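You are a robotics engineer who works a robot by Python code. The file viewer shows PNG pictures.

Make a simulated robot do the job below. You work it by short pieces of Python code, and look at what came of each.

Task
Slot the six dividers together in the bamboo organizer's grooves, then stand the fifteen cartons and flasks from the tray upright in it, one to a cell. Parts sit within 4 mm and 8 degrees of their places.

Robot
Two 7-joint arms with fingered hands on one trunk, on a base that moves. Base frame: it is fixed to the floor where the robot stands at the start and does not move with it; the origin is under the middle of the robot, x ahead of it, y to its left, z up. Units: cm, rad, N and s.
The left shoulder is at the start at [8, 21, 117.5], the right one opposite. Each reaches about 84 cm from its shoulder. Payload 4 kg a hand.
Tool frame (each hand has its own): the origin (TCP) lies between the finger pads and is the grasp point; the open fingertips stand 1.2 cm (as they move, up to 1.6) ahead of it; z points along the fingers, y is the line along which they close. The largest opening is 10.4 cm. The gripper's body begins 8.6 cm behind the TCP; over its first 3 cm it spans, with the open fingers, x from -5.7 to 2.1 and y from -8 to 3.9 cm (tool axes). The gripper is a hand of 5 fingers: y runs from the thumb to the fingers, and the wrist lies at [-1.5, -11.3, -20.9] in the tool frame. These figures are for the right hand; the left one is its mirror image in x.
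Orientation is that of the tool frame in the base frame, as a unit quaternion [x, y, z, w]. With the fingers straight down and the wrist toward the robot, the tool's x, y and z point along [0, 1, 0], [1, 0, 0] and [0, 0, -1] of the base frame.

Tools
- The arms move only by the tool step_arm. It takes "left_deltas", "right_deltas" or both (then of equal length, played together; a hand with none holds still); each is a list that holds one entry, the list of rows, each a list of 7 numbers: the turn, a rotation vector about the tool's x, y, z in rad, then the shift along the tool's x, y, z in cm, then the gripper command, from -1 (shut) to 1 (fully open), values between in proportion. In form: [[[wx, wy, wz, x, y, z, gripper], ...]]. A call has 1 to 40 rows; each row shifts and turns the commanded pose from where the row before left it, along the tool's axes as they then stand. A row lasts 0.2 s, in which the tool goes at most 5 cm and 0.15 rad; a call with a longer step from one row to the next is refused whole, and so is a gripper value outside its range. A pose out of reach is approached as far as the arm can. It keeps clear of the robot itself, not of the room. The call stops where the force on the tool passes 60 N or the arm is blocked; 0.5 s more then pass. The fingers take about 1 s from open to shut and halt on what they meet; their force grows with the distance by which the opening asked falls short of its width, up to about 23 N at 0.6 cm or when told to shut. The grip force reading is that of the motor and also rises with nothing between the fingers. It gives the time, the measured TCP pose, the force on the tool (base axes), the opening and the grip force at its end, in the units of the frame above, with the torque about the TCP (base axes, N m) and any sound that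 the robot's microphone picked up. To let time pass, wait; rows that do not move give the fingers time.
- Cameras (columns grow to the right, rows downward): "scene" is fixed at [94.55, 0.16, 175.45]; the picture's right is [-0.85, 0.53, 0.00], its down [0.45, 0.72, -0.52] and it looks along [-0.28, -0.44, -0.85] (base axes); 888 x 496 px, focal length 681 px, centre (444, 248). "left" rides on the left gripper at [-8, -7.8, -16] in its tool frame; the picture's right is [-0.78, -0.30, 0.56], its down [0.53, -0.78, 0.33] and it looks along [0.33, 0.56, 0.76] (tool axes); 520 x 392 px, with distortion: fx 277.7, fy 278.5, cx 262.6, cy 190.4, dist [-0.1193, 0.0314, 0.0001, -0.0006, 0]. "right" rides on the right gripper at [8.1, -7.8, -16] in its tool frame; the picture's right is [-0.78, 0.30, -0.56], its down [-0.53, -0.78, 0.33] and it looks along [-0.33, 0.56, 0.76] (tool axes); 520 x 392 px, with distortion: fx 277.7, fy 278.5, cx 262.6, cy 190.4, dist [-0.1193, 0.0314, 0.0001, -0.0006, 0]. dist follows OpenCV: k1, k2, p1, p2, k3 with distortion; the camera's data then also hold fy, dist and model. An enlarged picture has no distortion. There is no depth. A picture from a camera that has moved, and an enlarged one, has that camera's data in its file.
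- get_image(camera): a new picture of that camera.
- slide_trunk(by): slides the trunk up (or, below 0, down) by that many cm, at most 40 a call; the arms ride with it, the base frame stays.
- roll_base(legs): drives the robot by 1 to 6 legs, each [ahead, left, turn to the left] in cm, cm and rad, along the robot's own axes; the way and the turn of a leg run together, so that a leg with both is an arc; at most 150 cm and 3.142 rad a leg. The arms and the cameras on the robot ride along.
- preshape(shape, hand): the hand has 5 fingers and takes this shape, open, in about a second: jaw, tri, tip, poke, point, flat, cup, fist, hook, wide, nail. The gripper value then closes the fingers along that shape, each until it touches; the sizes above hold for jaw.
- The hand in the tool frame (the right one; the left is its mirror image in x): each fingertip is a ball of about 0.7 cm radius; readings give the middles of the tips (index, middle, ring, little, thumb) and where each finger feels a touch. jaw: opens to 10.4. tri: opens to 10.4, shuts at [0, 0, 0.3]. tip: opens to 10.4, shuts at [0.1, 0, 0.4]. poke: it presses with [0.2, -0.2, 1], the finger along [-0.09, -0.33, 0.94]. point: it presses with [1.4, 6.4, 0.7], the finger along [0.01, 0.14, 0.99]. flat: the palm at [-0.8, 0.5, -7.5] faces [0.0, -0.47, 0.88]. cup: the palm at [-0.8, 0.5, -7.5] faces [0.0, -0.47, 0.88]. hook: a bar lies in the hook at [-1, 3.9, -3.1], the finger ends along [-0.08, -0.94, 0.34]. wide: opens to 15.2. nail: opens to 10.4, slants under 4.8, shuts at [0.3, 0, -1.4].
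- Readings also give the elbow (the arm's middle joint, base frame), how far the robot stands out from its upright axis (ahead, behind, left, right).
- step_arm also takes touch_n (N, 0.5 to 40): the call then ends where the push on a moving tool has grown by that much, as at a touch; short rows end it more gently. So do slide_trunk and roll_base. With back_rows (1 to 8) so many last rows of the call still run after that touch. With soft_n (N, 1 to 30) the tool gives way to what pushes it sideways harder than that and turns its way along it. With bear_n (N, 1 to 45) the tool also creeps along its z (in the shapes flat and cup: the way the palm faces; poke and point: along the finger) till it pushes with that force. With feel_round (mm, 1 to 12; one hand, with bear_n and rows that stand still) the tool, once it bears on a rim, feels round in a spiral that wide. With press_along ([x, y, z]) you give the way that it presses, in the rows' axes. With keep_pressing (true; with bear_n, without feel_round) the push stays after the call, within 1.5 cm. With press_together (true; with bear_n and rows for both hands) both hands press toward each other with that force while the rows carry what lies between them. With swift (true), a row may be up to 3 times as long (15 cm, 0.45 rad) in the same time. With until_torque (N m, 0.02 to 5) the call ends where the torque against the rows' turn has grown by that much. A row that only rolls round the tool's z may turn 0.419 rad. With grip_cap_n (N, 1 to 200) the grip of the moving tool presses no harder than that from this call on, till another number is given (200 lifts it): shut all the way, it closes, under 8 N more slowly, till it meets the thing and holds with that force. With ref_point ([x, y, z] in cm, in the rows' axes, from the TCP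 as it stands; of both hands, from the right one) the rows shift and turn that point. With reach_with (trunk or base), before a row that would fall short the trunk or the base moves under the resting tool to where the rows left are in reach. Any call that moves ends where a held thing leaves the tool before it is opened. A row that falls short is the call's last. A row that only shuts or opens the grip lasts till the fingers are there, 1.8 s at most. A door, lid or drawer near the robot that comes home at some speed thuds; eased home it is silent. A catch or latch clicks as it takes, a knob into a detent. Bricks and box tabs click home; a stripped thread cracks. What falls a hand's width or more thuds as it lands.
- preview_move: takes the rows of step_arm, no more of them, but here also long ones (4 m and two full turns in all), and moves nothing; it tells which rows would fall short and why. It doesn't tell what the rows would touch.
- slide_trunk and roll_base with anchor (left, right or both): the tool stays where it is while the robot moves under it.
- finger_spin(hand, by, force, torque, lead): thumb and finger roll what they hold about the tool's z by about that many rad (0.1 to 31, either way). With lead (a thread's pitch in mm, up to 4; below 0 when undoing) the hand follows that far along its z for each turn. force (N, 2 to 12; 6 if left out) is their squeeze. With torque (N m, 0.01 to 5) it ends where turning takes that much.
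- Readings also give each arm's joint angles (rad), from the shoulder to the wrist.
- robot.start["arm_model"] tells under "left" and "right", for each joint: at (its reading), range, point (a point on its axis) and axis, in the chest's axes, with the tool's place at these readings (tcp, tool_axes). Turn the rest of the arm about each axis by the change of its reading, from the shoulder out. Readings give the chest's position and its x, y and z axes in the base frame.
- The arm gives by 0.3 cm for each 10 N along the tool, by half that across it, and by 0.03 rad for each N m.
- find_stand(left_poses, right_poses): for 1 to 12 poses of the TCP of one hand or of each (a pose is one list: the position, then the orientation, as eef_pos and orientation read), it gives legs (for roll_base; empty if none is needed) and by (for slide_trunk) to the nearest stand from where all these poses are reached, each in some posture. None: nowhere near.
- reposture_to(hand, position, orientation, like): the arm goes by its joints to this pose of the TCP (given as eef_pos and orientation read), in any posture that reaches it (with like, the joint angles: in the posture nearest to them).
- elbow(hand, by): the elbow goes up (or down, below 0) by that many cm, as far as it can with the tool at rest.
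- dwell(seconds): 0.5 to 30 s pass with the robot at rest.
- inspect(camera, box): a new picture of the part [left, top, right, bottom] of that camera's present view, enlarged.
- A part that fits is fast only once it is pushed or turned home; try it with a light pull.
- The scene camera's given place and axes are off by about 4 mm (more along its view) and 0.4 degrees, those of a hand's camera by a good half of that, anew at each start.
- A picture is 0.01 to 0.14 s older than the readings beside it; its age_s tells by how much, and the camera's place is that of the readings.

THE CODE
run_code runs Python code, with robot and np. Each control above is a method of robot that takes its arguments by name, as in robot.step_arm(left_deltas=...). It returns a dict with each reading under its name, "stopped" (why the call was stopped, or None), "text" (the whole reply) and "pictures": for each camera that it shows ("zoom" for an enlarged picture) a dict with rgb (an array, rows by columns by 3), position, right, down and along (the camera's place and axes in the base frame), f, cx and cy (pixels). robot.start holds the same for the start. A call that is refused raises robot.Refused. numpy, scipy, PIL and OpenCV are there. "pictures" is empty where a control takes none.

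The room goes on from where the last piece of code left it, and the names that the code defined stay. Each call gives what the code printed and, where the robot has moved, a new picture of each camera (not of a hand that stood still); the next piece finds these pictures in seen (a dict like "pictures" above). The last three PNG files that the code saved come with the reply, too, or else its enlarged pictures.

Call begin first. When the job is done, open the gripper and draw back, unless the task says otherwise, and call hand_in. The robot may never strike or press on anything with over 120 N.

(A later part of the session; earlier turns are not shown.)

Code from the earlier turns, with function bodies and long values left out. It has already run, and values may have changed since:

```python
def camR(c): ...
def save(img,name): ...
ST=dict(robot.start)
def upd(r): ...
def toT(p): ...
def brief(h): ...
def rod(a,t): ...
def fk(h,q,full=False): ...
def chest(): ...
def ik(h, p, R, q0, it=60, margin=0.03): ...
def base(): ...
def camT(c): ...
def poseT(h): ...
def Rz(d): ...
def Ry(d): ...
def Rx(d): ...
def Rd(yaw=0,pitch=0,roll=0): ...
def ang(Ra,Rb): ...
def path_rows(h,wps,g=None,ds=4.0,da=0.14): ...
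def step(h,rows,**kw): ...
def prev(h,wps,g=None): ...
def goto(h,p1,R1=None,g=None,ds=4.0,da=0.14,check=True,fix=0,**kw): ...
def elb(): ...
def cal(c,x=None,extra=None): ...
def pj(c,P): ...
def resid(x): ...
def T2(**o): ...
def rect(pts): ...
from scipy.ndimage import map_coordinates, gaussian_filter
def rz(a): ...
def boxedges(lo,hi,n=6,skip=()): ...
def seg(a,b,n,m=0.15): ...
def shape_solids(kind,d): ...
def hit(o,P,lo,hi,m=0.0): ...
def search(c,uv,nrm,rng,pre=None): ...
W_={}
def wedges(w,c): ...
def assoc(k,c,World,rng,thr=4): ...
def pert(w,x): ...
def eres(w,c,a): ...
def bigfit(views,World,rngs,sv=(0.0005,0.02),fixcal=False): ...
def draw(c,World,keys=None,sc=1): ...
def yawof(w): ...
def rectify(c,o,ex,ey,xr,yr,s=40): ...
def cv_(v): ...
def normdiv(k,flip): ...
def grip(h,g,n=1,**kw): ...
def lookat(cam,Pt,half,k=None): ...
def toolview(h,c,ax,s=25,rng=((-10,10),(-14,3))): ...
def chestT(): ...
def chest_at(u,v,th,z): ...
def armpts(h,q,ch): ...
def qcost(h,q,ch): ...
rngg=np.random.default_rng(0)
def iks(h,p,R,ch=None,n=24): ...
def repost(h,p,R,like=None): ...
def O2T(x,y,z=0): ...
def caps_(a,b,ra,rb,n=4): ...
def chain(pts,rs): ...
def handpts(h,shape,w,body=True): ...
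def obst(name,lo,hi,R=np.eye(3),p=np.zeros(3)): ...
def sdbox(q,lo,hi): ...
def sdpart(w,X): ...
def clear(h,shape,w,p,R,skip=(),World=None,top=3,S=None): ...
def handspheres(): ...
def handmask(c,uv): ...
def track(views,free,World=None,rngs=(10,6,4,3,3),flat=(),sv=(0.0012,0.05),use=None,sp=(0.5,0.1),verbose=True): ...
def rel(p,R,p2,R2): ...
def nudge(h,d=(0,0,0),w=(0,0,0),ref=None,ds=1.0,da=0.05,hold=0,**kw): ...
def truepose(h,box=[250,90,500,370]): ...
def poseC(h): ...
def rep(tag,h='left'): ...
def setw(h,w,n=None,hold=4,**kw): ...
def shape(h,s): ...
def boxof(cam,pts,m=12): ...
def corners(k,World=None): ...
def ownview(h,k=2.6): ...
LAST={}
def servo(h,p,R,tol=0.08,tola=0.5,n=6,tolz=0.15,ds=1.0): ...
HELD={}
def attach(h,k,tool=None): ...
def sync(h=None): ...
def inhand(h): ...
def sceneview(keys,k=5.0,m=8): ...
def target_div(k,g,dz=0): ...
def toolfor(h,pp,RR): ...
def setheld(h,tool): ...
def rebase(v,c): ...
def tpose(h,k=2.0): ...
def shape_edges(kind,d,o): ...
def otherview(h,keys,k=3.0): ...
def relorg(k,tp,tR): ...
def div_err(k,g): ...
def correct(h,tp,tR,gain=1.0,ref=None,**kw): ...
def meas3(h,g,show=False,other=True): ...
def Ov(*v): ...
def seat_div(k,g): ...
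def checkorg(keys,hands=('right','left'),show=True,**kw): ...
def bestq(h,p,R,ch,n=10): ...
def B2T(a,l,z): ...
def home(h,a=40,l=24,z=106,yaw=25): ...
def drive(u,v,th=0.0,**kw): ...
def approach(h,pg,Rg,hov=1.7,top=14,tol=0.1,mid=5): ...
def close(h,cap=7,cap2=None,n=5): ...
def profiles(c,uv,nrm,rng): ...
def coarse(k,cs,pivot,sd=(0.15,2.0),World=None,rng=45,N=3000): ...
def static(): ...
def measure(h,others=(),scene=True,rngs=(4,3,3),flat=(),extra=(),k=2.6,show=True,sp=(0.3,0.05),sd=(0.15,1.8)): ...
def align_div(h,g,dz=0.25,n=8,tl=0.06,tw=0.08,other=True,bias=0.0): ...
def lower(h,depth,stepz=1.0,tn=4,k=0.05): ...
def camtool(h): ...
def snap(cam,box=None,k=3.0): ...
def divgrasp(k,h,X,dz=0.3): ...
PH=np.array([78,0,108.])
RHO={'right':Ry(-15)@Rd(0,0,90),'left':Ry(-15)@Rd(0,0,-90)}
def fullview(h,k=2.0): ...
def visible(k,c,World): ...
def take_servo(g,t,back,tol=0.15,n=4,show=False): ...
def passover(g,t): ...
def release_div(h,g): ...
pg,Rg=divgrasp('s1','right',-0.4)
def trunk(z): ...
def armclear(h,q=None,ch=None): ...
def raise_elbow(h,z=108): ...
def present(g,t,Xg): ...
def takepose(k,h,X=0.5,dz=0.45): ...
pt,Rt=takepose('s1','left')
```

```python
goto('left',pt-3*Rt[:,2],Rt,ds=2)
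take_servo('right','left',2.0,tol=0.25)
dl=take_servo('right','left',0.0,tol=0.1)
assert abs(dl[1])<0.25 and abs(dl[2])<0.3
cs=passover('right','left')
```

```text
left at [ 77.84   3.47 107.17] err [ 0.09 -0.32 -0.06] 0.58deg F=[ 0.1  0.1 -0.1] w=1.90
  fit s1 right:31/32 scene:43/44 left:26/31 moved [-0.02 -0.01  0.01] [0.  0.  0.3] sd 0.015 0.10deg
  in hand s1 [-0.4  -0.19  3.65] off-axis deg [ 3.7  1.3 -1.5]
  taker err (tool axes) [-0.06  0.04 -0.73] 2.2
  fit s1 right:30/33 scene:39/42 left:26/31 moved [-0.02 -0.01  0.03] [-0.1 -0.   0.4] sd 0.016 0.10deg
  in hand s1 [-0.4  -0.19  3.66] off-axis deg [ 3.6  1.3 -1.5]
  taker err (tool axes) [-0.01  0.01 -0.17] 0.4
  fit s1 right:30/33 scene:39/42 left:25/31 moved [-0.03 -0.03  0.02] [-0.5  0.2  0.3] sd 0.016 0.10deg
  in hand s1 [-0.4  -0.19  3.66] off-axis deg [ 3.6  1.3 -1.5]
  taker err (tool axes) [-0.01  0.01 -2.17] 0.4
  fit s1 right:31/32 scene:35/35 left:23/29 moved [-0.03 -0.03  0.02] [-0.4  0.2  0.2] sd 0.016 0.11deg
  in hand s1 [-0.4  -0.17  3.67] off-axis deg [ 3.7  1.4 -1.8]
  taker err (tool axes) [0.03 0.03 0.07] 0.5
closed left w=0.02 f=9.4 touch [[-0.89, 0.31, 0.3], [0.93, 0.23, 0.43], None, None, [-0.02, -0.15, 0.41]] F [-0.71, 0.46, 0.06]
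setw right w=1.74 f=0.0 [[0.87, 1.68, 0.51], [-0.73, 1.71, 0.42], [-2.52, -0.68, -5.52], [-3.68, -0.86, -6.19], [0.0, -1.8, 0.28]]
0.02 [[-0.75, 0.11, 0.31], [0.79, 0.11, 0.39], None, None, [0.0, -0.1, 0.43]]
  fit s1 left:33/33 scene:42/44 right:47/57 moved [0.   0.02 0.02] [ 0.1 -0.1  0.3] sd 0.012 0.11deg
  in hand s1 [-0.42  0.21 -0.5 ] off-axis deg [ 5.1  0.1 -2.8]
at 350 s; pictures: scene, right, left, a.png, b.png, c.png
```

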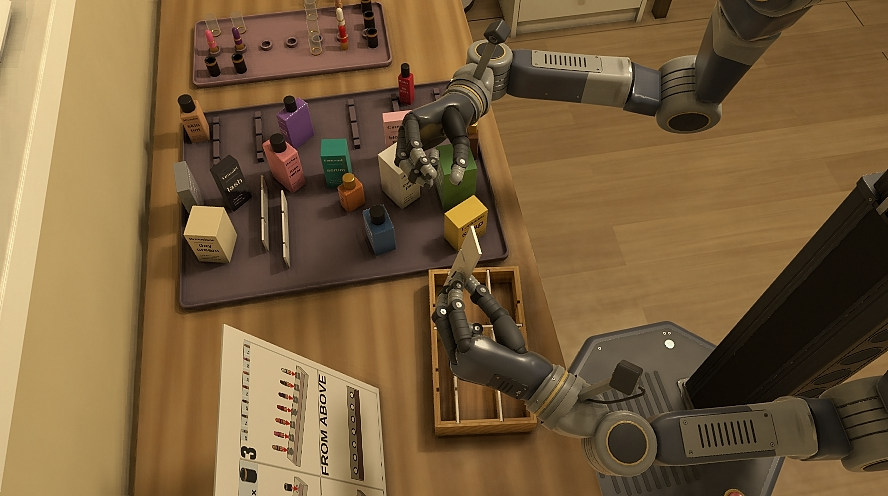

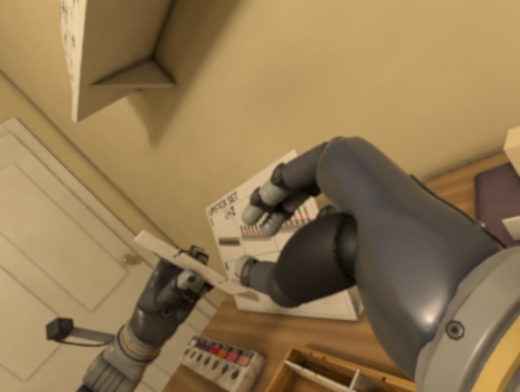

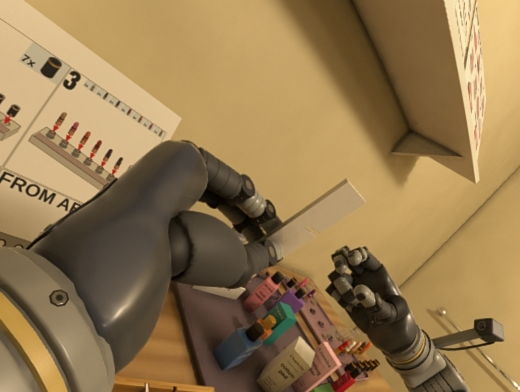

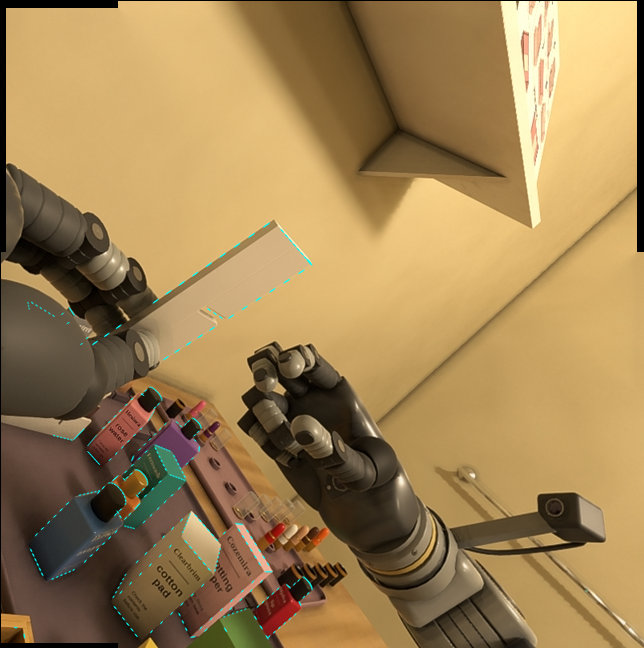

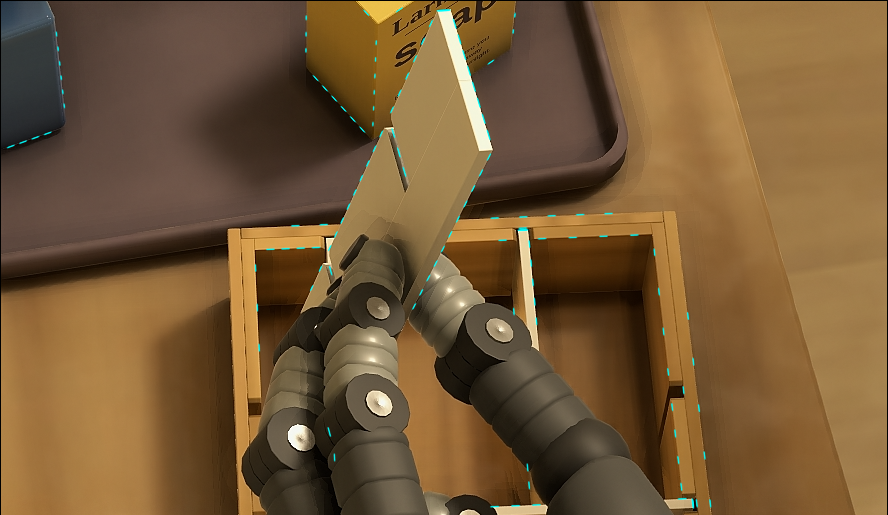

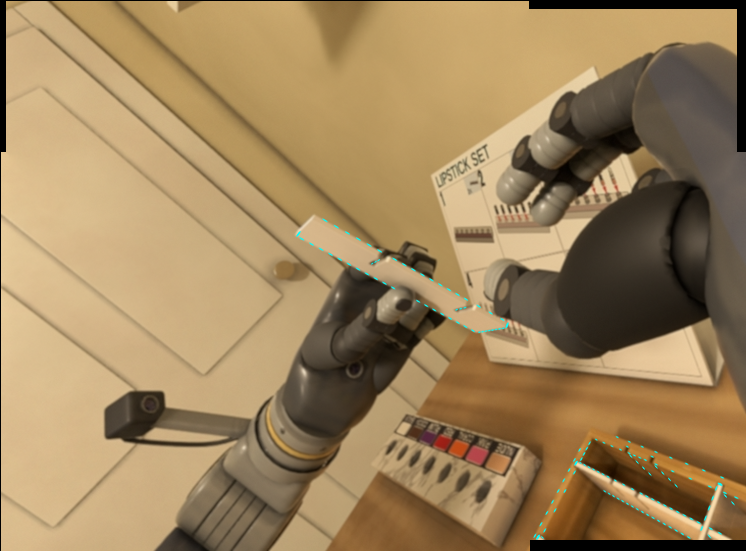

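```python
OBS_POSE={'right':(np.array([72,-24,103.]),Rd(30)),'left':(np.array([72,22,103.]),Rd(-35))}
def to_groove(h,g):
    o='left' if h=='right' else 'right'; k=HELD[h][0]
    goto(o,*OBS_POSE[o],ds=3,da=0.12)
    pt,Rt=toolfor(h,*target_div(k,g,0)); t=prev(h,[(pt+[0,0,12],Rt),(pt+[0,0,-3.6],Rt)]); assert t.startswith('every'),t
    goto(h,pt+[0,0,12],Rt,ds=2,da=0.08); print(elb(),ST[h+'_joint angles'],armclear(h),armclear(o))
    tpose(h); correct(h,*target_div(k,g,2.0),ds=1.5,ref=[0,0,3.59]); meas3(h,g,show=True)
to_groove('left',2)
ok=align_div('left',2,dz=0.3); print(ok)
if ok:
    nudge('left',(0,0,-0.7),ds=0.14,hold=2); print(toT(ST['left_mean force'])); meas3('left',2,show=True)
```

```text
right at [ 72.14 -24.1  103.22] err [ 0.14 -0.1   0.22] 0.28deg F=[ 0.1 -0.5  0.5] w=1.74
left at [75.47  2.42 99.34] err [-0.17 -0.08 -0.08] 0.26deg F=[-0.1 -0.1  0.4] w=0.02
{'left': array([ 56.,  31., 109.]), 'right': array([ 40., -43., 110.])} [0.339, 0.843, -0.908, 1.36, 1.33, -1.555, -1.075] (22.46, 'shelf') (26.85, 'brown')
  fit s1 left:38/38 scene:21/26 right:39/44 moved [-0.    0.02  0.  ] [-0.2 -0.   0.2] sd 0.008 0.12deg
  fit org left:89/96 scene:57/57 right:119/126 moved [ 0. -0. -0.] [ 0.  0. -0.] sd 0.003 0.02deg
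  in hand s1 [-0.43  0.15 -0.49] off-axis deg [ 4.5  0.2 -3.5]
  ends [[0.05, -0.01, 1.93], [0.05, 0.1, 1.9]] rot [-0.65  0.13  0.49]
  ends [[0.05, -0.01, 1.93], [0.05, 0.1, 1.9]] rot [-0.65  0.13  0.49]
  fit s1 left:19/28 scene:24/24 right:44/45 moved [-0.02 -0.01  0.01] [ 0.  -0.  -0.1] sd 0.010 0.16deg
  fit org left:52/70 scene:60/60 right:112/117 moved [ 0. -0.  0.] [-0.  0. -0.] sd 0.004 0.02deg
  in hand s1 [-0.45 -0.15 -0.54] off-axis deg [ 4.   0.2 -3.4]
  ends [[-0.12, -0.05, 0.34], [-0.12, -0.05, 0.3]] rot [-0.3   0.16 -0.01]
  fit s1 left:38/38 scene:23/24 right:46/46 moved [-0.02 -0.   -0.03] [-0.2 -0.   0.1] sd 0.009 0.11deg
  fit org left:85/94 scene:60/60 right:111/117 moved [-0.  0. -0.] [ 0.  0. -0.] sd 0.003 0.02deg
  in hand s1 [-0.42  0.16 -0.48] off-axis deg [ 4.6  0.1 -3.4]
  ends [[-0.01, 0.0, 0.28], [-0.01, -0.02, 0.22]] rot [-0.07  0.28 -0.09]
True
[ 0.199 -0.038  0.21 ]
  fit s1 left:16/25 scene:24/24 right:42/43 moved [0.01 0.   0.01] [-0.1  0.2 -0.1] sd 0.011 0.16deg
  fit org left:58/68 scene:57/57 right:112/118 moved [ 0. -0.  0.] [-0.  0.  0.] sd 0.004 0.02deg
  in hand s1 [-0.45 -0.14 -0.55] off-axis deg [ 5.3  0.1 -3.4]
  ends [[0.04, -0.05, -0.41], [0.04, -0.05, -0.45]] rot [ 1.04  0.2  -0.03]
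at 364 s; pictures: scene, right, left, a.png, b.png, c.png
```

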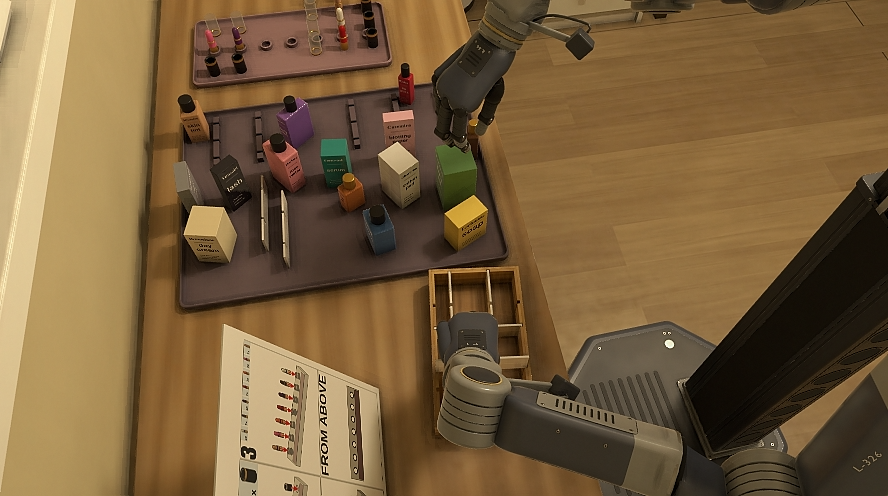

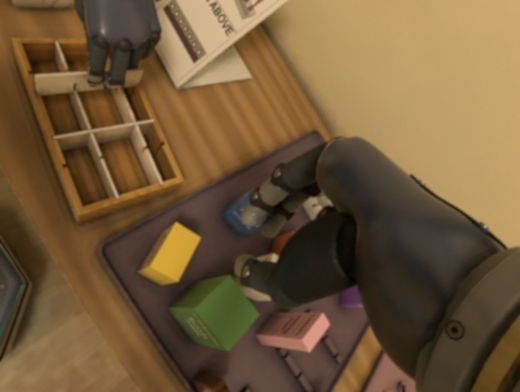

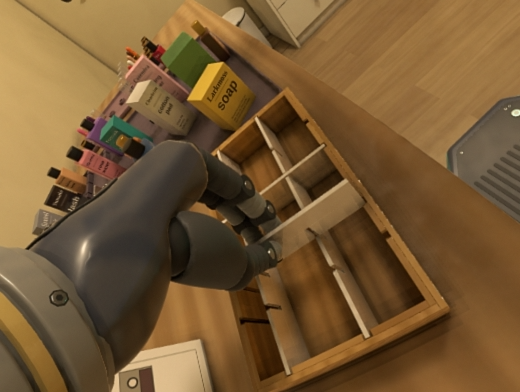

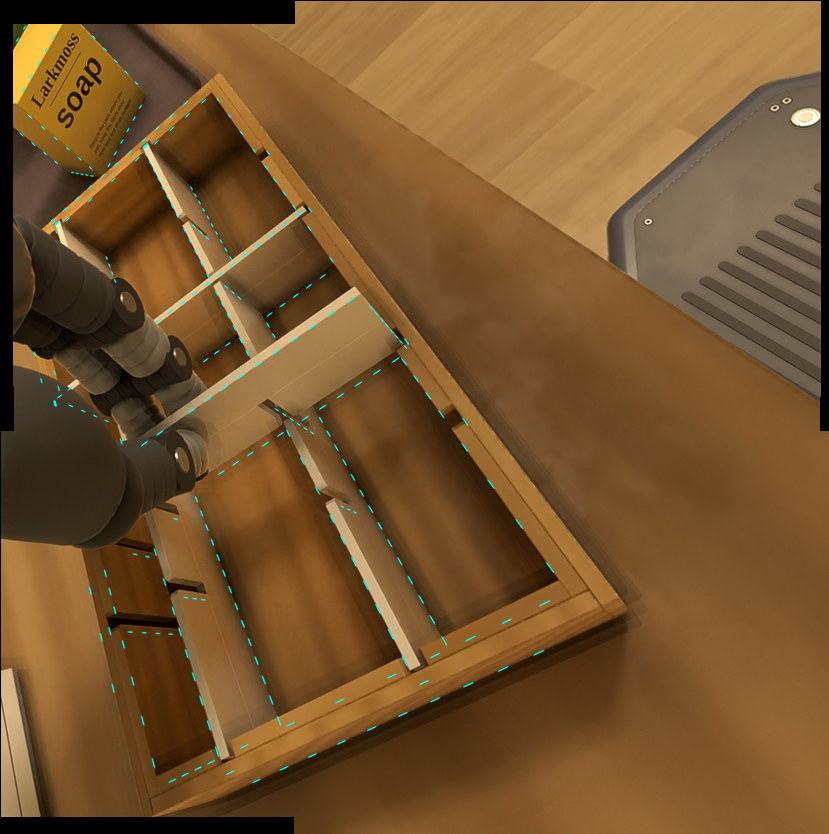

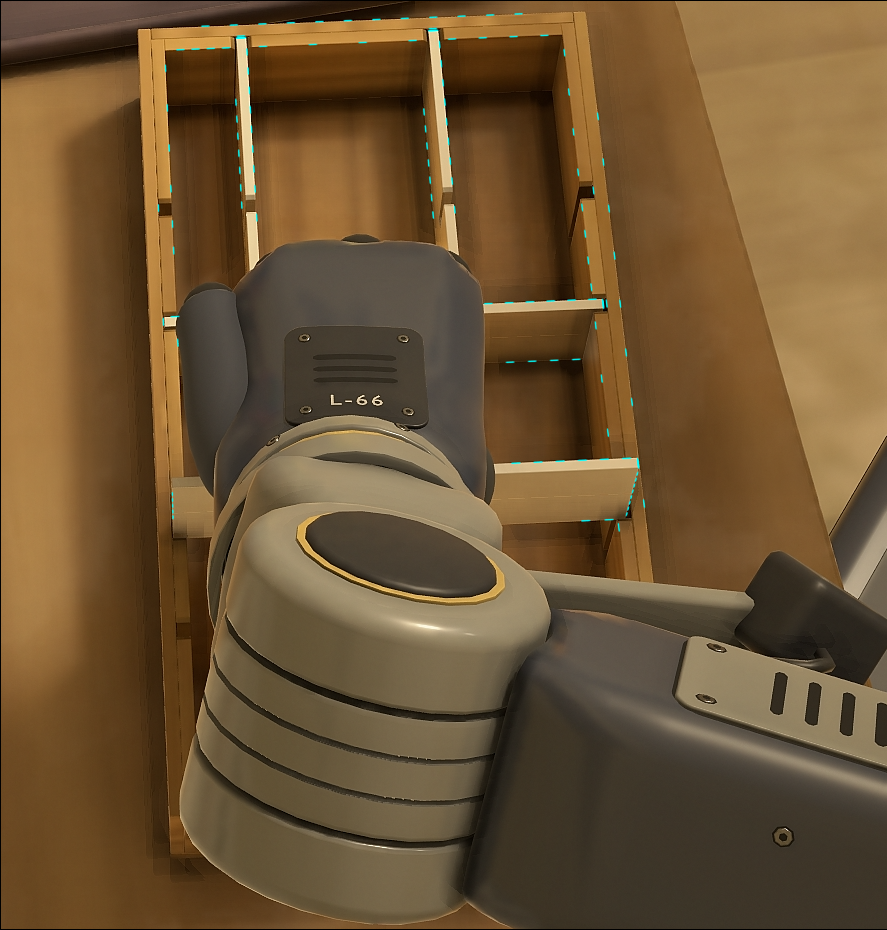

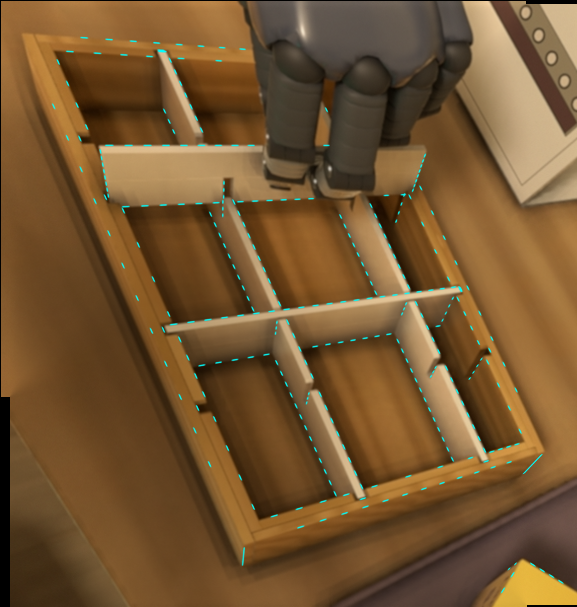

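```python
def cem(G,J,s0,rng,N=2000):
    ii=np.arange(len(G))
    def blur(sg):
        r=int(3*sg)+1; out=np.zeros_like(G)
        for d in range(-r,r+1): out=np.maximum(out,np.roll(G,d,1)*np.exp(-0.5*(d/sg)**2))
        out[:,[0,-1]]=0; return out
    def score(X,B): return B[ii,np.clip(np.rint(X@J.T+rng).astype(int),0,2*rng)].sum(1)-0.5*((X/s0)**2).sum(1)
    Hh=J.T@J/len(G); X=rngg.normal(size=(N,6))*s0; X[0]=0
    for sg,keep in [(3,100),(2,50),(1.4,25),(1.0,10)]:
        B=blur(sg); Lc=np.linalg.cholesky(np.linalg.inv(Hh/(0.5*sg)**2+np.diag(4/s0**2)))
        sc_=score(X,B); o=np.argsort(-sc_)[:keep]; X,sc_=X[o],sc_[o]
        for it in range(5):
            Y=X[:,None,:]+rngg.normal(size=(len(X),10,6))@Lc.T*0.6; sy=score(Y.reshape(-1,6),B).reshape(len(X),10); j=sy.argmax(1); b=sy.max(1)>sc_
            X[b]=Y[np.arange(len(X)),j][b]; sc_[b]=sy.max(1)[b]
    return X[sc_.argmax()],sc_.max()/len(G)
def camfit(v,use=None):
    use=use or static(); v.setdefault('sm',gaussian_filter(np.sqrt(v['rgb'].astype(np.float32)*255),(0.7,0.7,0)))
    c=cal(v); Ps=[];Ts=[]
    for k in use:
        Pp,T,ok,uv=visible(k,c,W_); Ps.append(Pp[ok]); Ts.append(T[ok])
    Pp=np.concatenate(Ps); T=np.concatenate(Ts)
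    if len(Pp)>500: i=rngg.permutation(len(Pp))[:500]; Pp,T=Pp[i],T[i]
    v2=v
    if len(Pp)>15:
        uv=pj(c,Pp); t=pj(c,Pp+0.1*T)-uv; t/=np.linalg.norm(t,axis=1)[:,None]; n=np.c_[-t[:,1],t[:,0]]
        J=np.array([((pj(cal(v,extra=e*1e-4),Pp)-uv)*n).sum(1)/1e-4 for e in np.eye(6)]).T
        x,s=cem(profiles(c,uv,n,25),J,np.r_[[0.0015]*3,[0.14]*3],25)
        c1=cal(v,extra=x); p,R=v['pose'][v['cam']]; dR=camR(c1)@camR(c).T; c1['tool']=(c1['position']+dR@(p-c['position']),dR@R); v2=rebase(v,c1)
    c=track([v2],[],rngs=(4,3,3),use=use,sv=(0.002,0.12))[0]; LAST[v['cam']]=c
    return rebase(v2,c),c
def tpose(h,k=2.0):
    sync(); v,c=camfit(ownview(h,k))
    if h in HELD: setheld(h,c['tool'])
    return c['tool']
def otherview(h,keys,k=3.0):
    o='left' if h=='right' else 'right'
    b=boxof(o,np.concatenate([corners(x) for x in keys]),10); b=[max(b[0],0),max(b[1],0),min(b[2],520),min(b[3],392)]
    return camfit(snap(o,b,k))[0]
def fullview(h,k=2.0): return camfit(snap(h,[150,120,520,392] if h=='left' else [0,120,370,392],k))[0]
def measure(h,others=(),scene=True,rngs=(4,3,3),flat=(),extra=(),k=2.6,show=True,sp=(0.3,0.05),sd=(0.15,1.8)):
    sync(); key=HELD[h][0]; ov,c=camfit(ownview(h,k)); setheld(h,c['tool'])
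    vs=[ov]+([sceneview([key]+list(others))] if scene else [])+list(extra)
    cc=[cal(v) for v in vs]; x=coarse(key,cc,c['tool'][0],sd)
    for v,q in zip(vs,cc):
        if 'sm' in q: v['sm']=q['sm']
    if x is not None and (abs(x[0][:3]).max()>0.3 or abs(x[0][3:]).max()>0.04): coarse(key,cc,c['tool'][0],(0.08,0.8))
    cs=track(vs,[key]+list(others),rngs=rngs,flat=flat,sp=sp); attach(h,key,cs[0]['tool']); inhand(h); LAST[h]=cs[0]; LAST['all']=cs
    if show:
        for c,f in zip(cs,'abc'): save(draw(c,W_),f+'.png')
    return cs
def finish_div(h,g,depth=3.4):
    E,a=div_err(HELD[h][0],g); assert E[:,2].max()<-0.15
    assert lower(h,1.5+E[:,2].mean(),stepz=0.55); E,a=meas3(h,g); assert E[:,2].max()<-1.1 and abs(a).max()<2.5
    assert lower(h,1.0,stepz=0.5); E,a=meas3(h,g); assert E[:,2].max()<-2.1 and abs(a).max()<2.5
    lower(h,min(1.0,depth+E[:,2].mean()),stepz=0.5); E,a=meas3(h,g); assert E[:,2].max()<-depth+0.5
    release_div(h,g)
meas3('left',2); finish_div('left',2)
```

```text
fit s1 left:32/34 scene:24/24 right:41/42 moved [ 0.01 -0.02 -0.01] [ 0.1  0.1 -0.1] sd 0.009 0.12deg
  fit org left:83/93 scene:57/57 right:112/118 moved [-0.  0. -0.] [0. 0. 0.] sd 0.003 0.02deg
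  in hand s1 [-0.42  0.17 -0.49] off-axis deg [ 6.   0.  -3.5]
  ends [[0.04, -0.04, -0.39], [0.04, -0.06, -0.46]] rot [ 1.32  0.29 -0.08]
  ends [[0.04, -0.04, -0.39], [0.04, -0.06, -0.46]] rot [ 1.32  0.29 -0.08]
   lower 0.55 [ 0.1 -0.3 -0.2] [-0.   0.5  0.4]
   lower 1.07 [ 0.2  0.2 -0.2] [-0.   0.9 -0.4]
  fit s1 left:28/28 scene:20/22 right:33/33 moved [ 0.01  0.01 -0.01] [ 0.  -0.1  0. ] sd 0.010 0.13deg
  fit org left:84/90 scene:63/64 right:110/117 moved [ 0.  0. -0.] [ 0.  0. -0.] sd 0.003 0.02deg
  in hand s1 [-0.44  0.17 -0.49] off-axis deg [ 5.4  1.3 -3.4]
  ends [[-0.01, -0.03, -1.58], [-0.01, -0.05, -1.37]] rot [ 0.76 -0.95 -0.1 ]
   lower 0.5 [ 0.4  0.8 -0.1] [-0.3  0.3  0.9]
   lower 1.0 [-0.1  0.6 -0.2] [-1.1 -0.1  0.7]
  fit s1 left:24/24 scene:14/16 right:21/21 moved [0.02 0.01 0.02] [-0.4 -0.1 -0.1] sd 0.011 0.14deg
  fit org left:79/85 scene:62/63 right:111/117 moved [-0.  0. -0.] [ 0.  0. -0.] sd 0.003 0.02deg
  in hand s1 [-0.43  0.16 -0.48] off-axis deg [ 4.9  1.3 -3.4]
  ends [[0.05, -0.01, -2.53], [0.04, -0.03, -2.24]] rot [ 0.73 -1.27 -0.07]
   lower 0.5 [-0.2  1.2  0.1] [-0.6  0.6 -0.1]
   lower 1.0 [-0.3 -0.2  0.1] [-1.2 -0.5 -0.2]
  fit s1 left:20/20 scene:11/12 right:19/19 moved [ 0.   -0.01  0.  ] [ 0.1  0.1 -0. ] sd 0.013 0.17deg
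  fit org left:77/84 scene:69/70 right:111/119 moved [-0.  0. -0.] [0. 0. 0.] sd 0.003 0.02deg
  in hand s1 [-0.42  0.16 -0.5 ] off-axis deg [ 4.1  1.3 -3.4]
  ends [[0.03, 0.06, -3.5], [0.02, 0.05, -3.22]] rot [-0.08 -1.25 -0.02]
setw left w=0.90 f=0.1 [[-0.86, 1.19, 0.35], [0.83, 1.21, 0.42], [2.47, -0.72, -5.58], [3.68, -0.78, -6.21], [0.02, -1.2, 0.35]]
  fit org scene:30/30 right:148/156 left:92/97 moved [ 0. -0.  0.] [0. 0. 0.] sd 0.005 0.02deg
  fit s1 right:37/37 left:38/38 moved [0.03 0.04 0.05] [0.1 0.  0.1] sd 0.016 0.12deg
  fit s4 right:37/37 left:34/34 moved [-0.01 -0.01  0.03] [0.2 0.  0.1] sd 0.022 0.14deg
  fit l1 right:74/76 left:70/70 moved [ 0.02  0.   -0.  ] [-0.  -0.1  0. ] sd 0.017 0.13deg
  fit l2 scene:2/2 right:74/76 left:76/76 moved [ 0.03  0.   -0.02] [ 0. -0. -0.] sd 0.015 0.10deg
  ends [[0.02, 0.04, -3.55], [0.02, 0.06, -3.56]] rot [0.07 0.02 0.09]
at 378 s; pictures: scene, left, a.png, b.png, c.png
```

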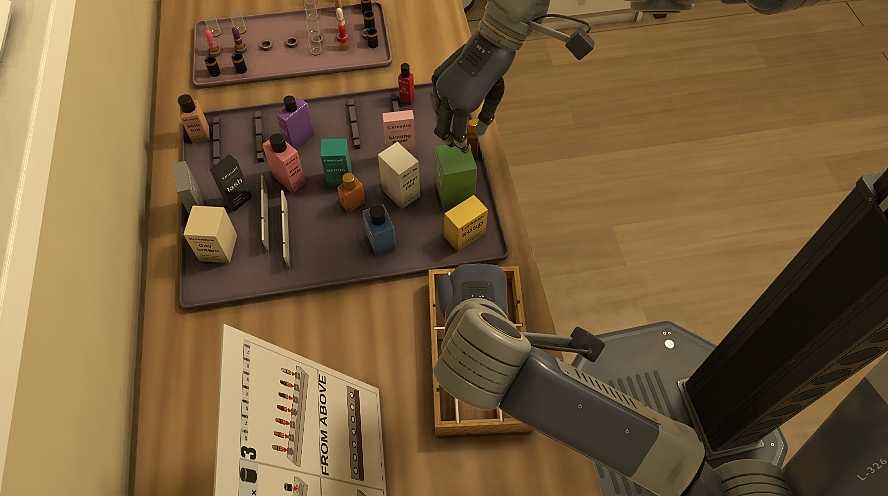

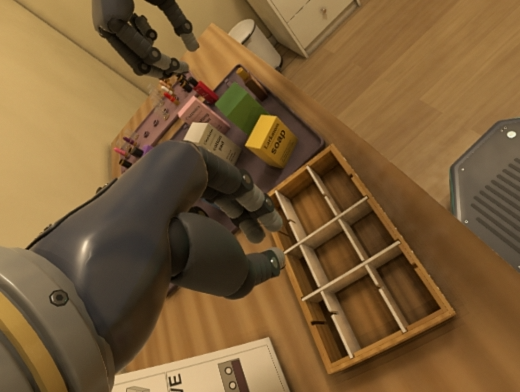

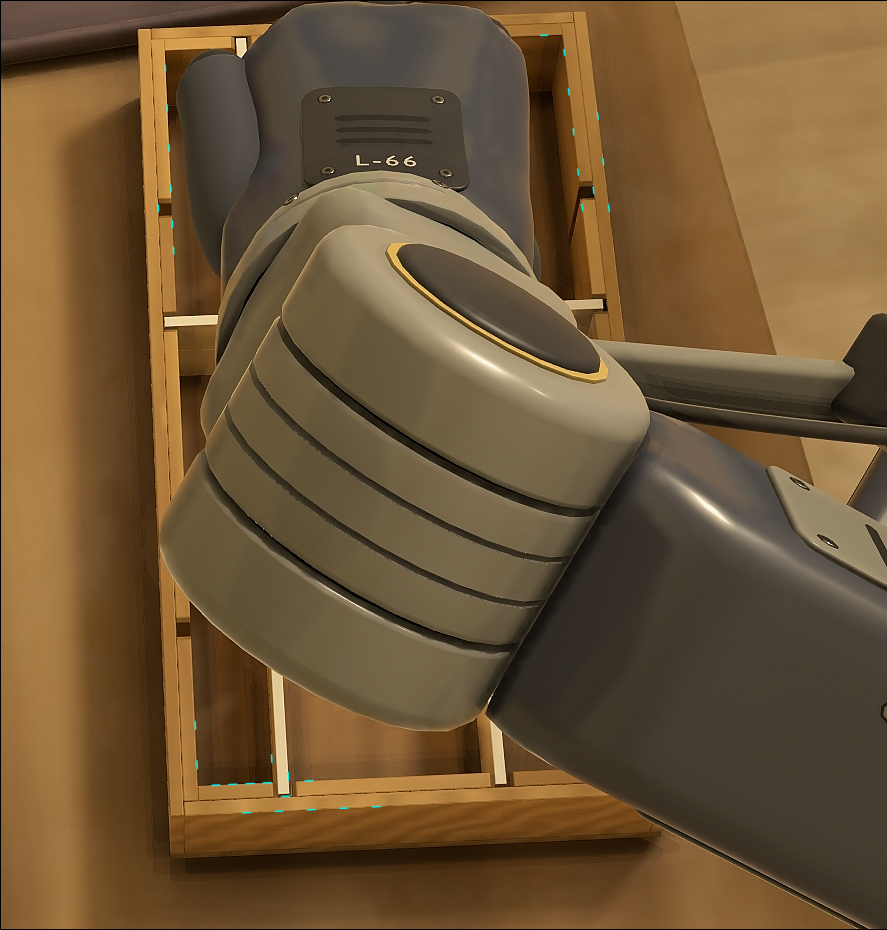

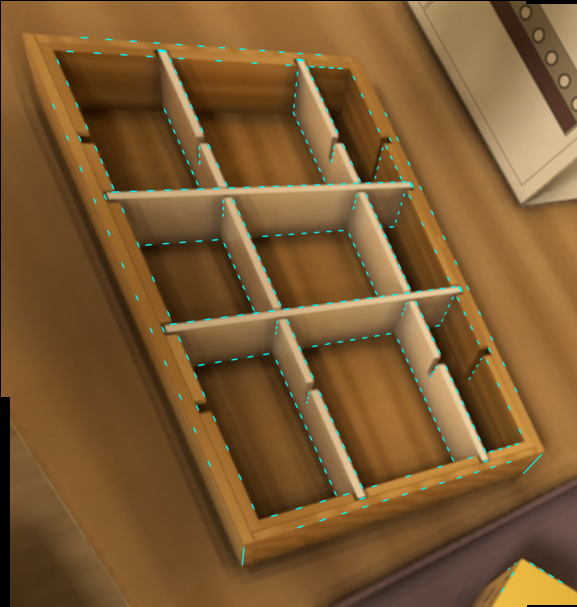

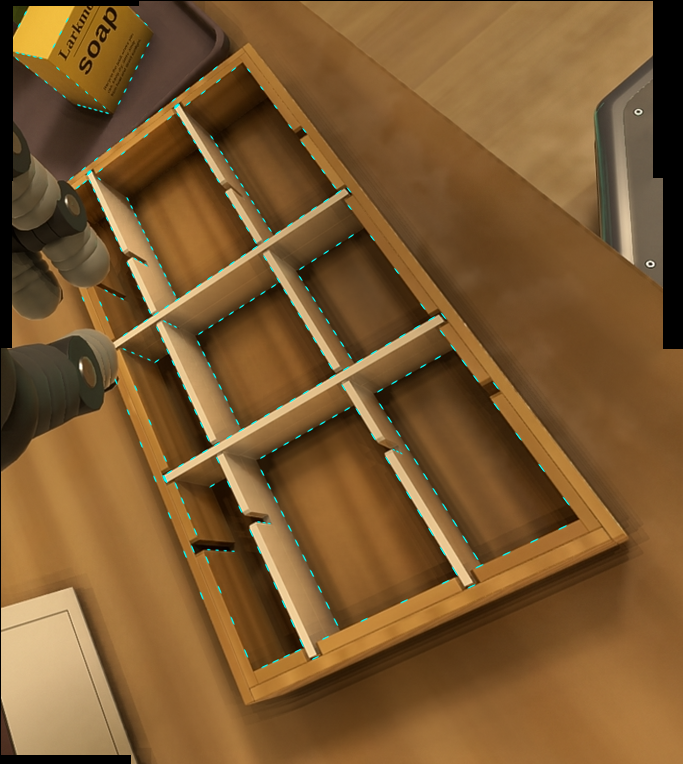

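```python
for X in [2.6,3.2,3.75,4.4,5.1]: print(X,clear('left','tri',1.4,*divgrasp('s2','left',X),skip=['s2'],top=3))
pg,Rg=divgrasp('s2','left',3.75,0.35)
home('left',a=44,l=18,z=107,yaw=15); home('right',a=44,l=22,z=107,yaw=15)
drive(33,-34,0); setw('left',1.4)
print(prev('left',[(pg+[0,0,14],Rg),(pg,Rg)]))
goto('right',[84,-54,108],Rd(10))
approach('left',pg,Rg); print(armclear('left'))
save(draw(LAST['left'],W_),'a.png')
```

```text
2.6 [(-0.0, 's3'), (2.35, 'table'), (3.65, 'cream')]
3.2 [(0.3, 's3'), (2.35, 'table'), (3.78, 'cream')]
3.75 [(0.3, 's3'), (2.35, 'table'), (3.9, 'cream')]
4.4 [(0.5, 's3'), (2.35, 'table'), (4.05, 'cream')]
5.1 [(0.98, 's3'), (2.35, 'table'), (4.28, 'cream')]
left at [ 72.08  20.17 106.88] err [-0.31 -0.   -0.12] 0.73deg F=[ 0.4 -0.6  0.4] w=0.90
right at [ 73.83 -19.66 106.68] err [-0.02  0.14 -0.32] 0.35deg F=[-0.5 -0.2  0.3] w=1.74
drive None [ 33.8 -33.2] 0.4
setw left w=1.33 f=0.1 [[-0.85, 1.37, 0.41], [0.85, 1.38, 0.38], [2.47, -0.72, -5.58], [3.68, -0.78, -6.21], [0.08, -1.52, 0.37]]
every row is in reach
right at [ 84.37 -53.79 108.28] err [0.37 0.21 0.28] 0.31deg F=[-0.4  0.3  0.8] w=1.74
left at [101.84 -23.76  97.9 ] err [ 0.4  -0.26  0.08] 0.31deg F=[ 0.4 -0.4  0.3] w=1.33
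servo left 1 err [0.01 0.08 0.1 ] [-0.24  0.09 -0.07]
at grasp [-0.082  0.16   0.085] [-0.26  0.07 -0.1 ] [-0.25, -0.04, 0.14] [[-0.85, 1.37, 0.41], [0.85, 1.38, 0.38], [2.47, -0.72, -5.58], [3.68, -0.78, -6.21], [0.08, -1.52, 0.37]] {'left': array([ 63.,  -9., 109.]), 'right': array([ 55., -76., 114.])}
(10.51, 'blue')
at 395 s; pictures: scene, right, left, a.png
```

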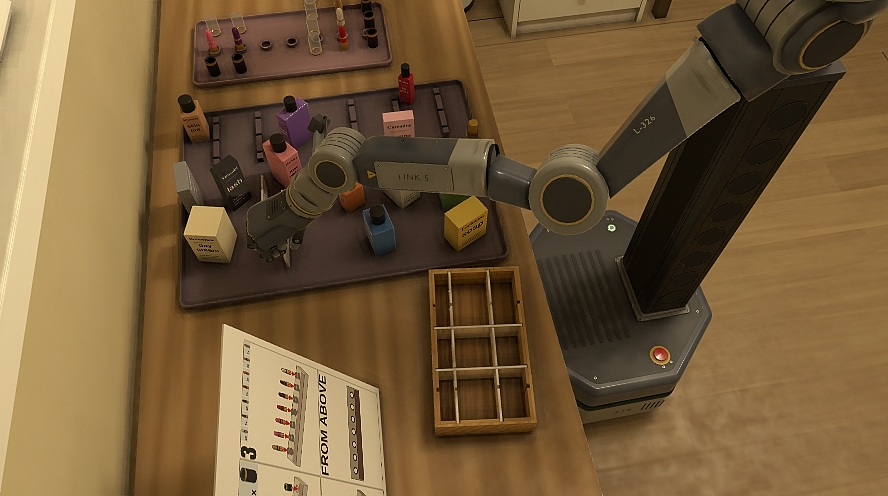

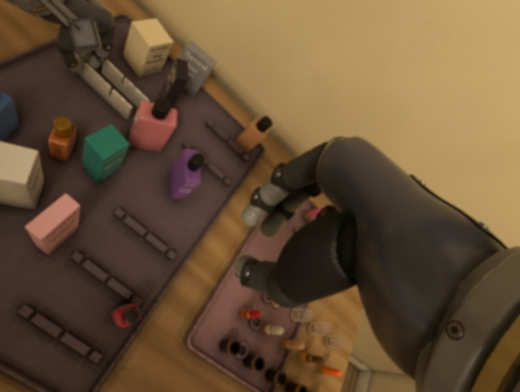

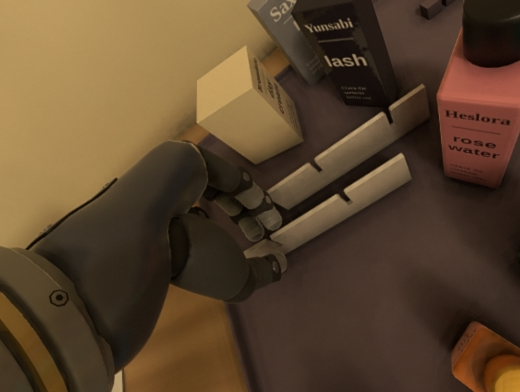

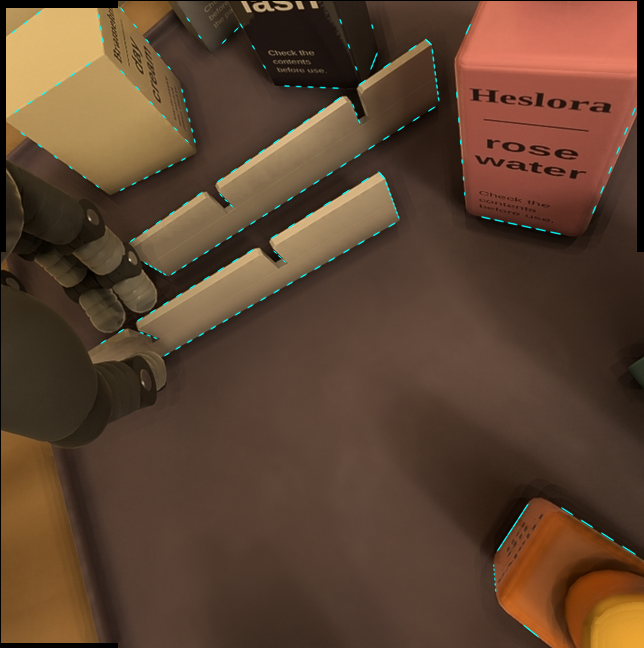

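```python
nudge('left',(0.05,-0.1,-0.05),ds=0.1)
setw('left',0.75,n=4,hold=3); close('left',5,10)
attach('left','s2',tpose('left'))
cs=measure('left',others=['s3'],flat=['s3'],sd=(0.15,2.5),show=False)
nudge('left',(-0.2,0.2,1.5),ds=0.3); nudge('left',(-0.8,1,3.5),ds=0.6,hold=2)
cs=measure('left',others=['s3'],flat=['s3'],sd=(0.15,2.5),extra=[otherview('left',['s2','s3'])])
```

```text
setw left w=0.84 f=5.0 [[-0.8, 0.93, 0.31], [0.91, 0.92, 0.16], [2.6, -0.72, -6.12], [3.65, -0.71, -6.8], [-0.04, -0.57, 0.16]]
closed left w=0.44 f=10.1 touch [[-0.79, 0.23, 0.28], [0.79, 0.33, 0.27], None, None, [0.01, 0.02, 0.22]] F [-0.04, 0.02, 0.69]
  fit s2 left:45/45 scene:12/16 moved [ 0.03 -0.01 -0.09] [0.6 0.4 0.2] sd 0.034 0.24deg
  fit s3 left:61/61 scene:19/19 moved [-0.   -0.01 -0.  ] [ 0. -0.  0.] sd 0.005 0.05deg
  in hand s2 [-3.73 -0.11  3.25] off-axis deg [ 2.5 -0.2 -0.8]
  fit s2 left:47/47 scene:18/18 right:46/50 moved [ 0.01  0.   -0.03] [0.4 0.3 0.1] sd 0.013 0.13deg
  fit s3 left:48/48 scene:6/6 right:23/23 moved [ 0. -0. -0.] [ 0.  0. -0.] sd 0.005 0.06deg
  in hand s2 [-3.67 -0.12  3.36] off-axis deg [ 7.9  1.6 -1.3]
at 403 s; pictures: scene, left, a.png, b.png, c.png
```

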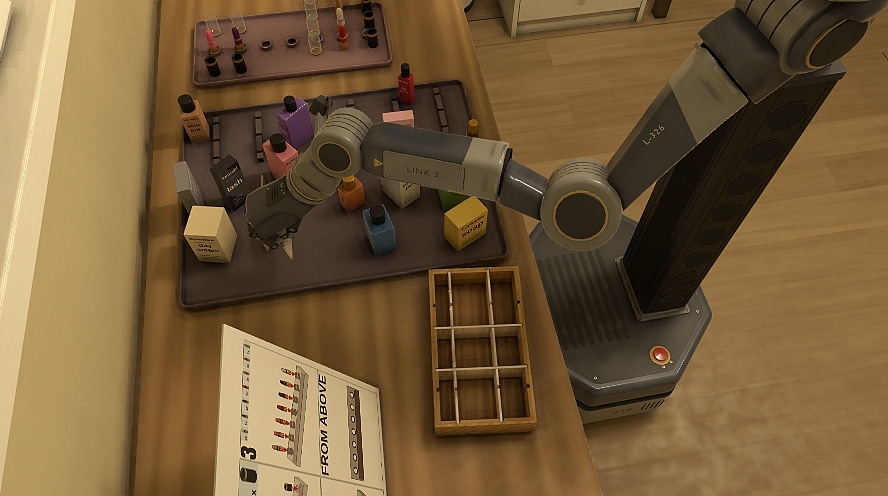

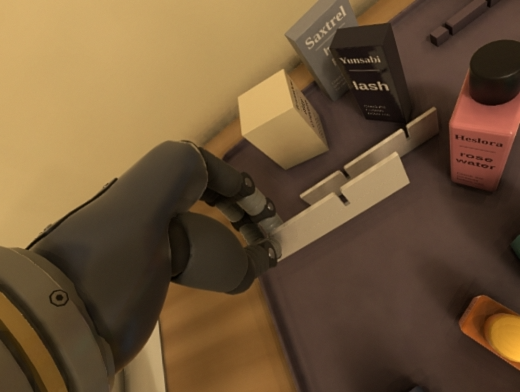

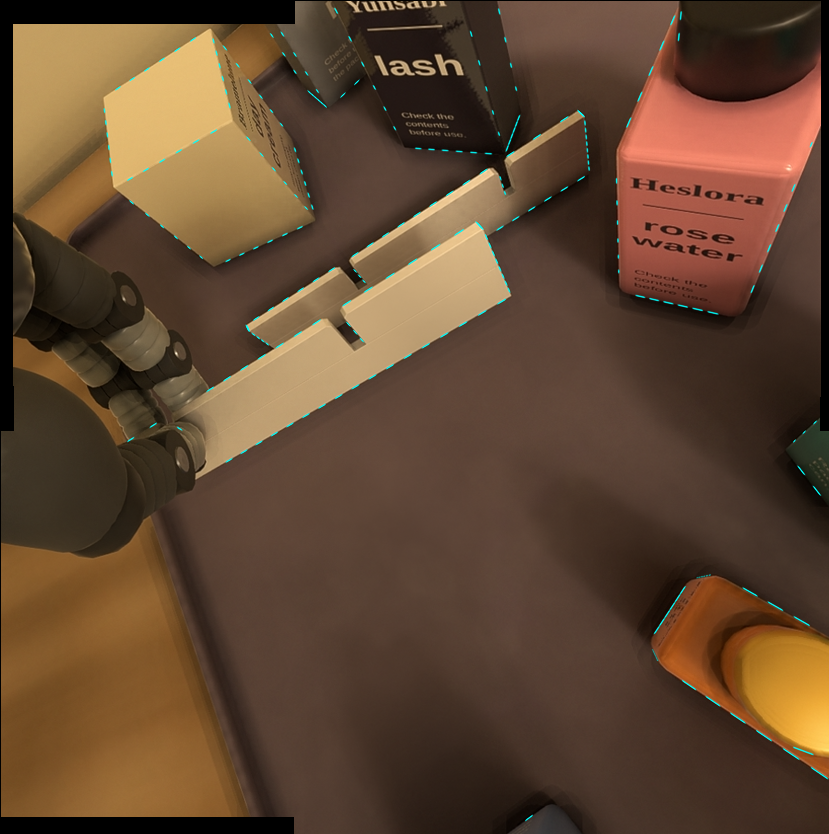

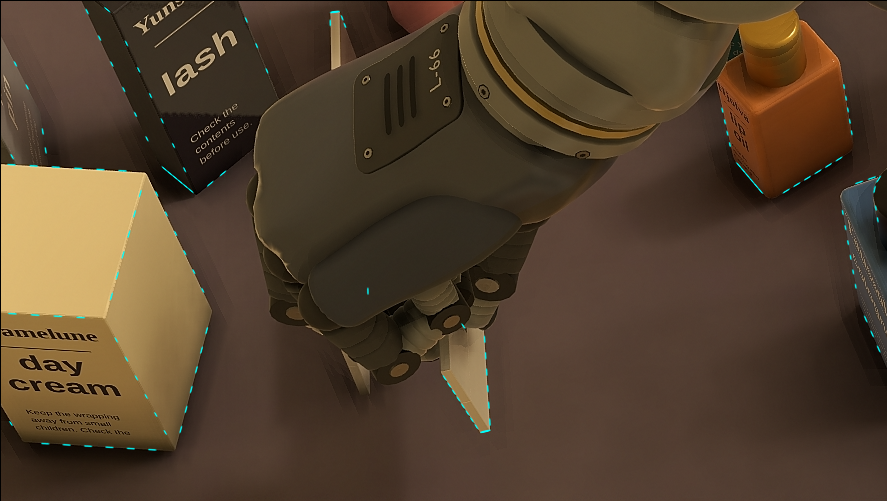

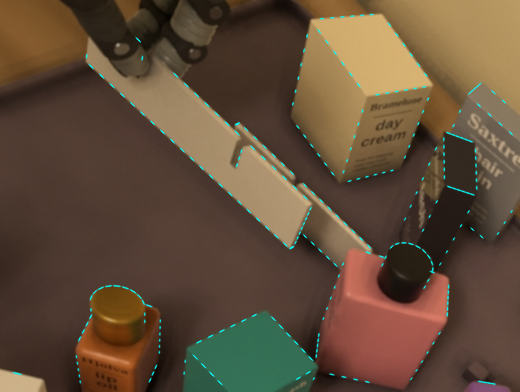

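```python
nudge('left',(-2,1,14),ds=2); print(ST.get('left_touch'))
goto('left',B2T(44,20,107),Rd(-15),ds=2.5,da=0.08); home('right',a=44,l=22,z=107,yaw=25)
drive(30,0,0); print(ST.get('left_touch'))
present('left','right',3.75)
pt,Rt=takepose('s2','right'); print(pt,ang(Rt,poseT('right')[1]))
```

```text
[[-0.74, 0.28, 0.29], [0.93, 0.23, 0.17], None, None, [0.02, 0.05, 0.23]]
left at [ 77.81 -12.97 106.95] err [ 0.12 -0.08 -0.05] 0.33deg F=[ 0.6  0.6 -0.6] w=0.55
right at [ 77.62 -54.98 107.05] err [-0.39 -0.09  0.05] 0.57deg F=[-0.9 -0.8  0.3] w=1.74
drive None [29.5 -1.2] 0.8
[[-0.81, 0.27, 0.28], [0.8, 0.12, 0.23], None, None, [-0.15, -0.12, 0.24]]
setw right w=1.61 f=0.1 [[0.81, 1.63, 0.55], [-0.87, 1.63, 0.37], [-2.52, -0.68, -5.52], [-3.68, -0.86, -6.19], [0.04, -1.68, 0.36]]
right at [ 77.78 -14.17 108.06] err [-0.22 -0.17  0.06] 0.26deg F=[ 0.2  0.3 -0.4] w=1.61
left at [ 78.08   2.05 105.25] err [ 0.08  0.05 -0.13] 0.13deg F=[-1.   0.3 -0.4] w=0.22
{'left': array([ 37.,  22., 100.]), 'right': array([ 38., -28., 100.])} [0.616, 0.093, -0.599, 1.471, 1.829, -0.991, -0.346] [1.243, 0.239, -0.969, 1.489, 1.913, -1.197, -0.218]
  fit s2 left:44/46 scene:46/46 right:49/59 moved [-0.   -0.    0.02] [-0.   0.   0.1] sd 0.015 0.10deg
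  in hand s2 [-3.51 -0.14  3.51] off-axis deg [ 7.8  5.  -4.4]
[ 77.1    -0.934 108.247] 13.493351026663618
at 422 s; pictures: scene, right, left, a.png, b.png, c.png
```

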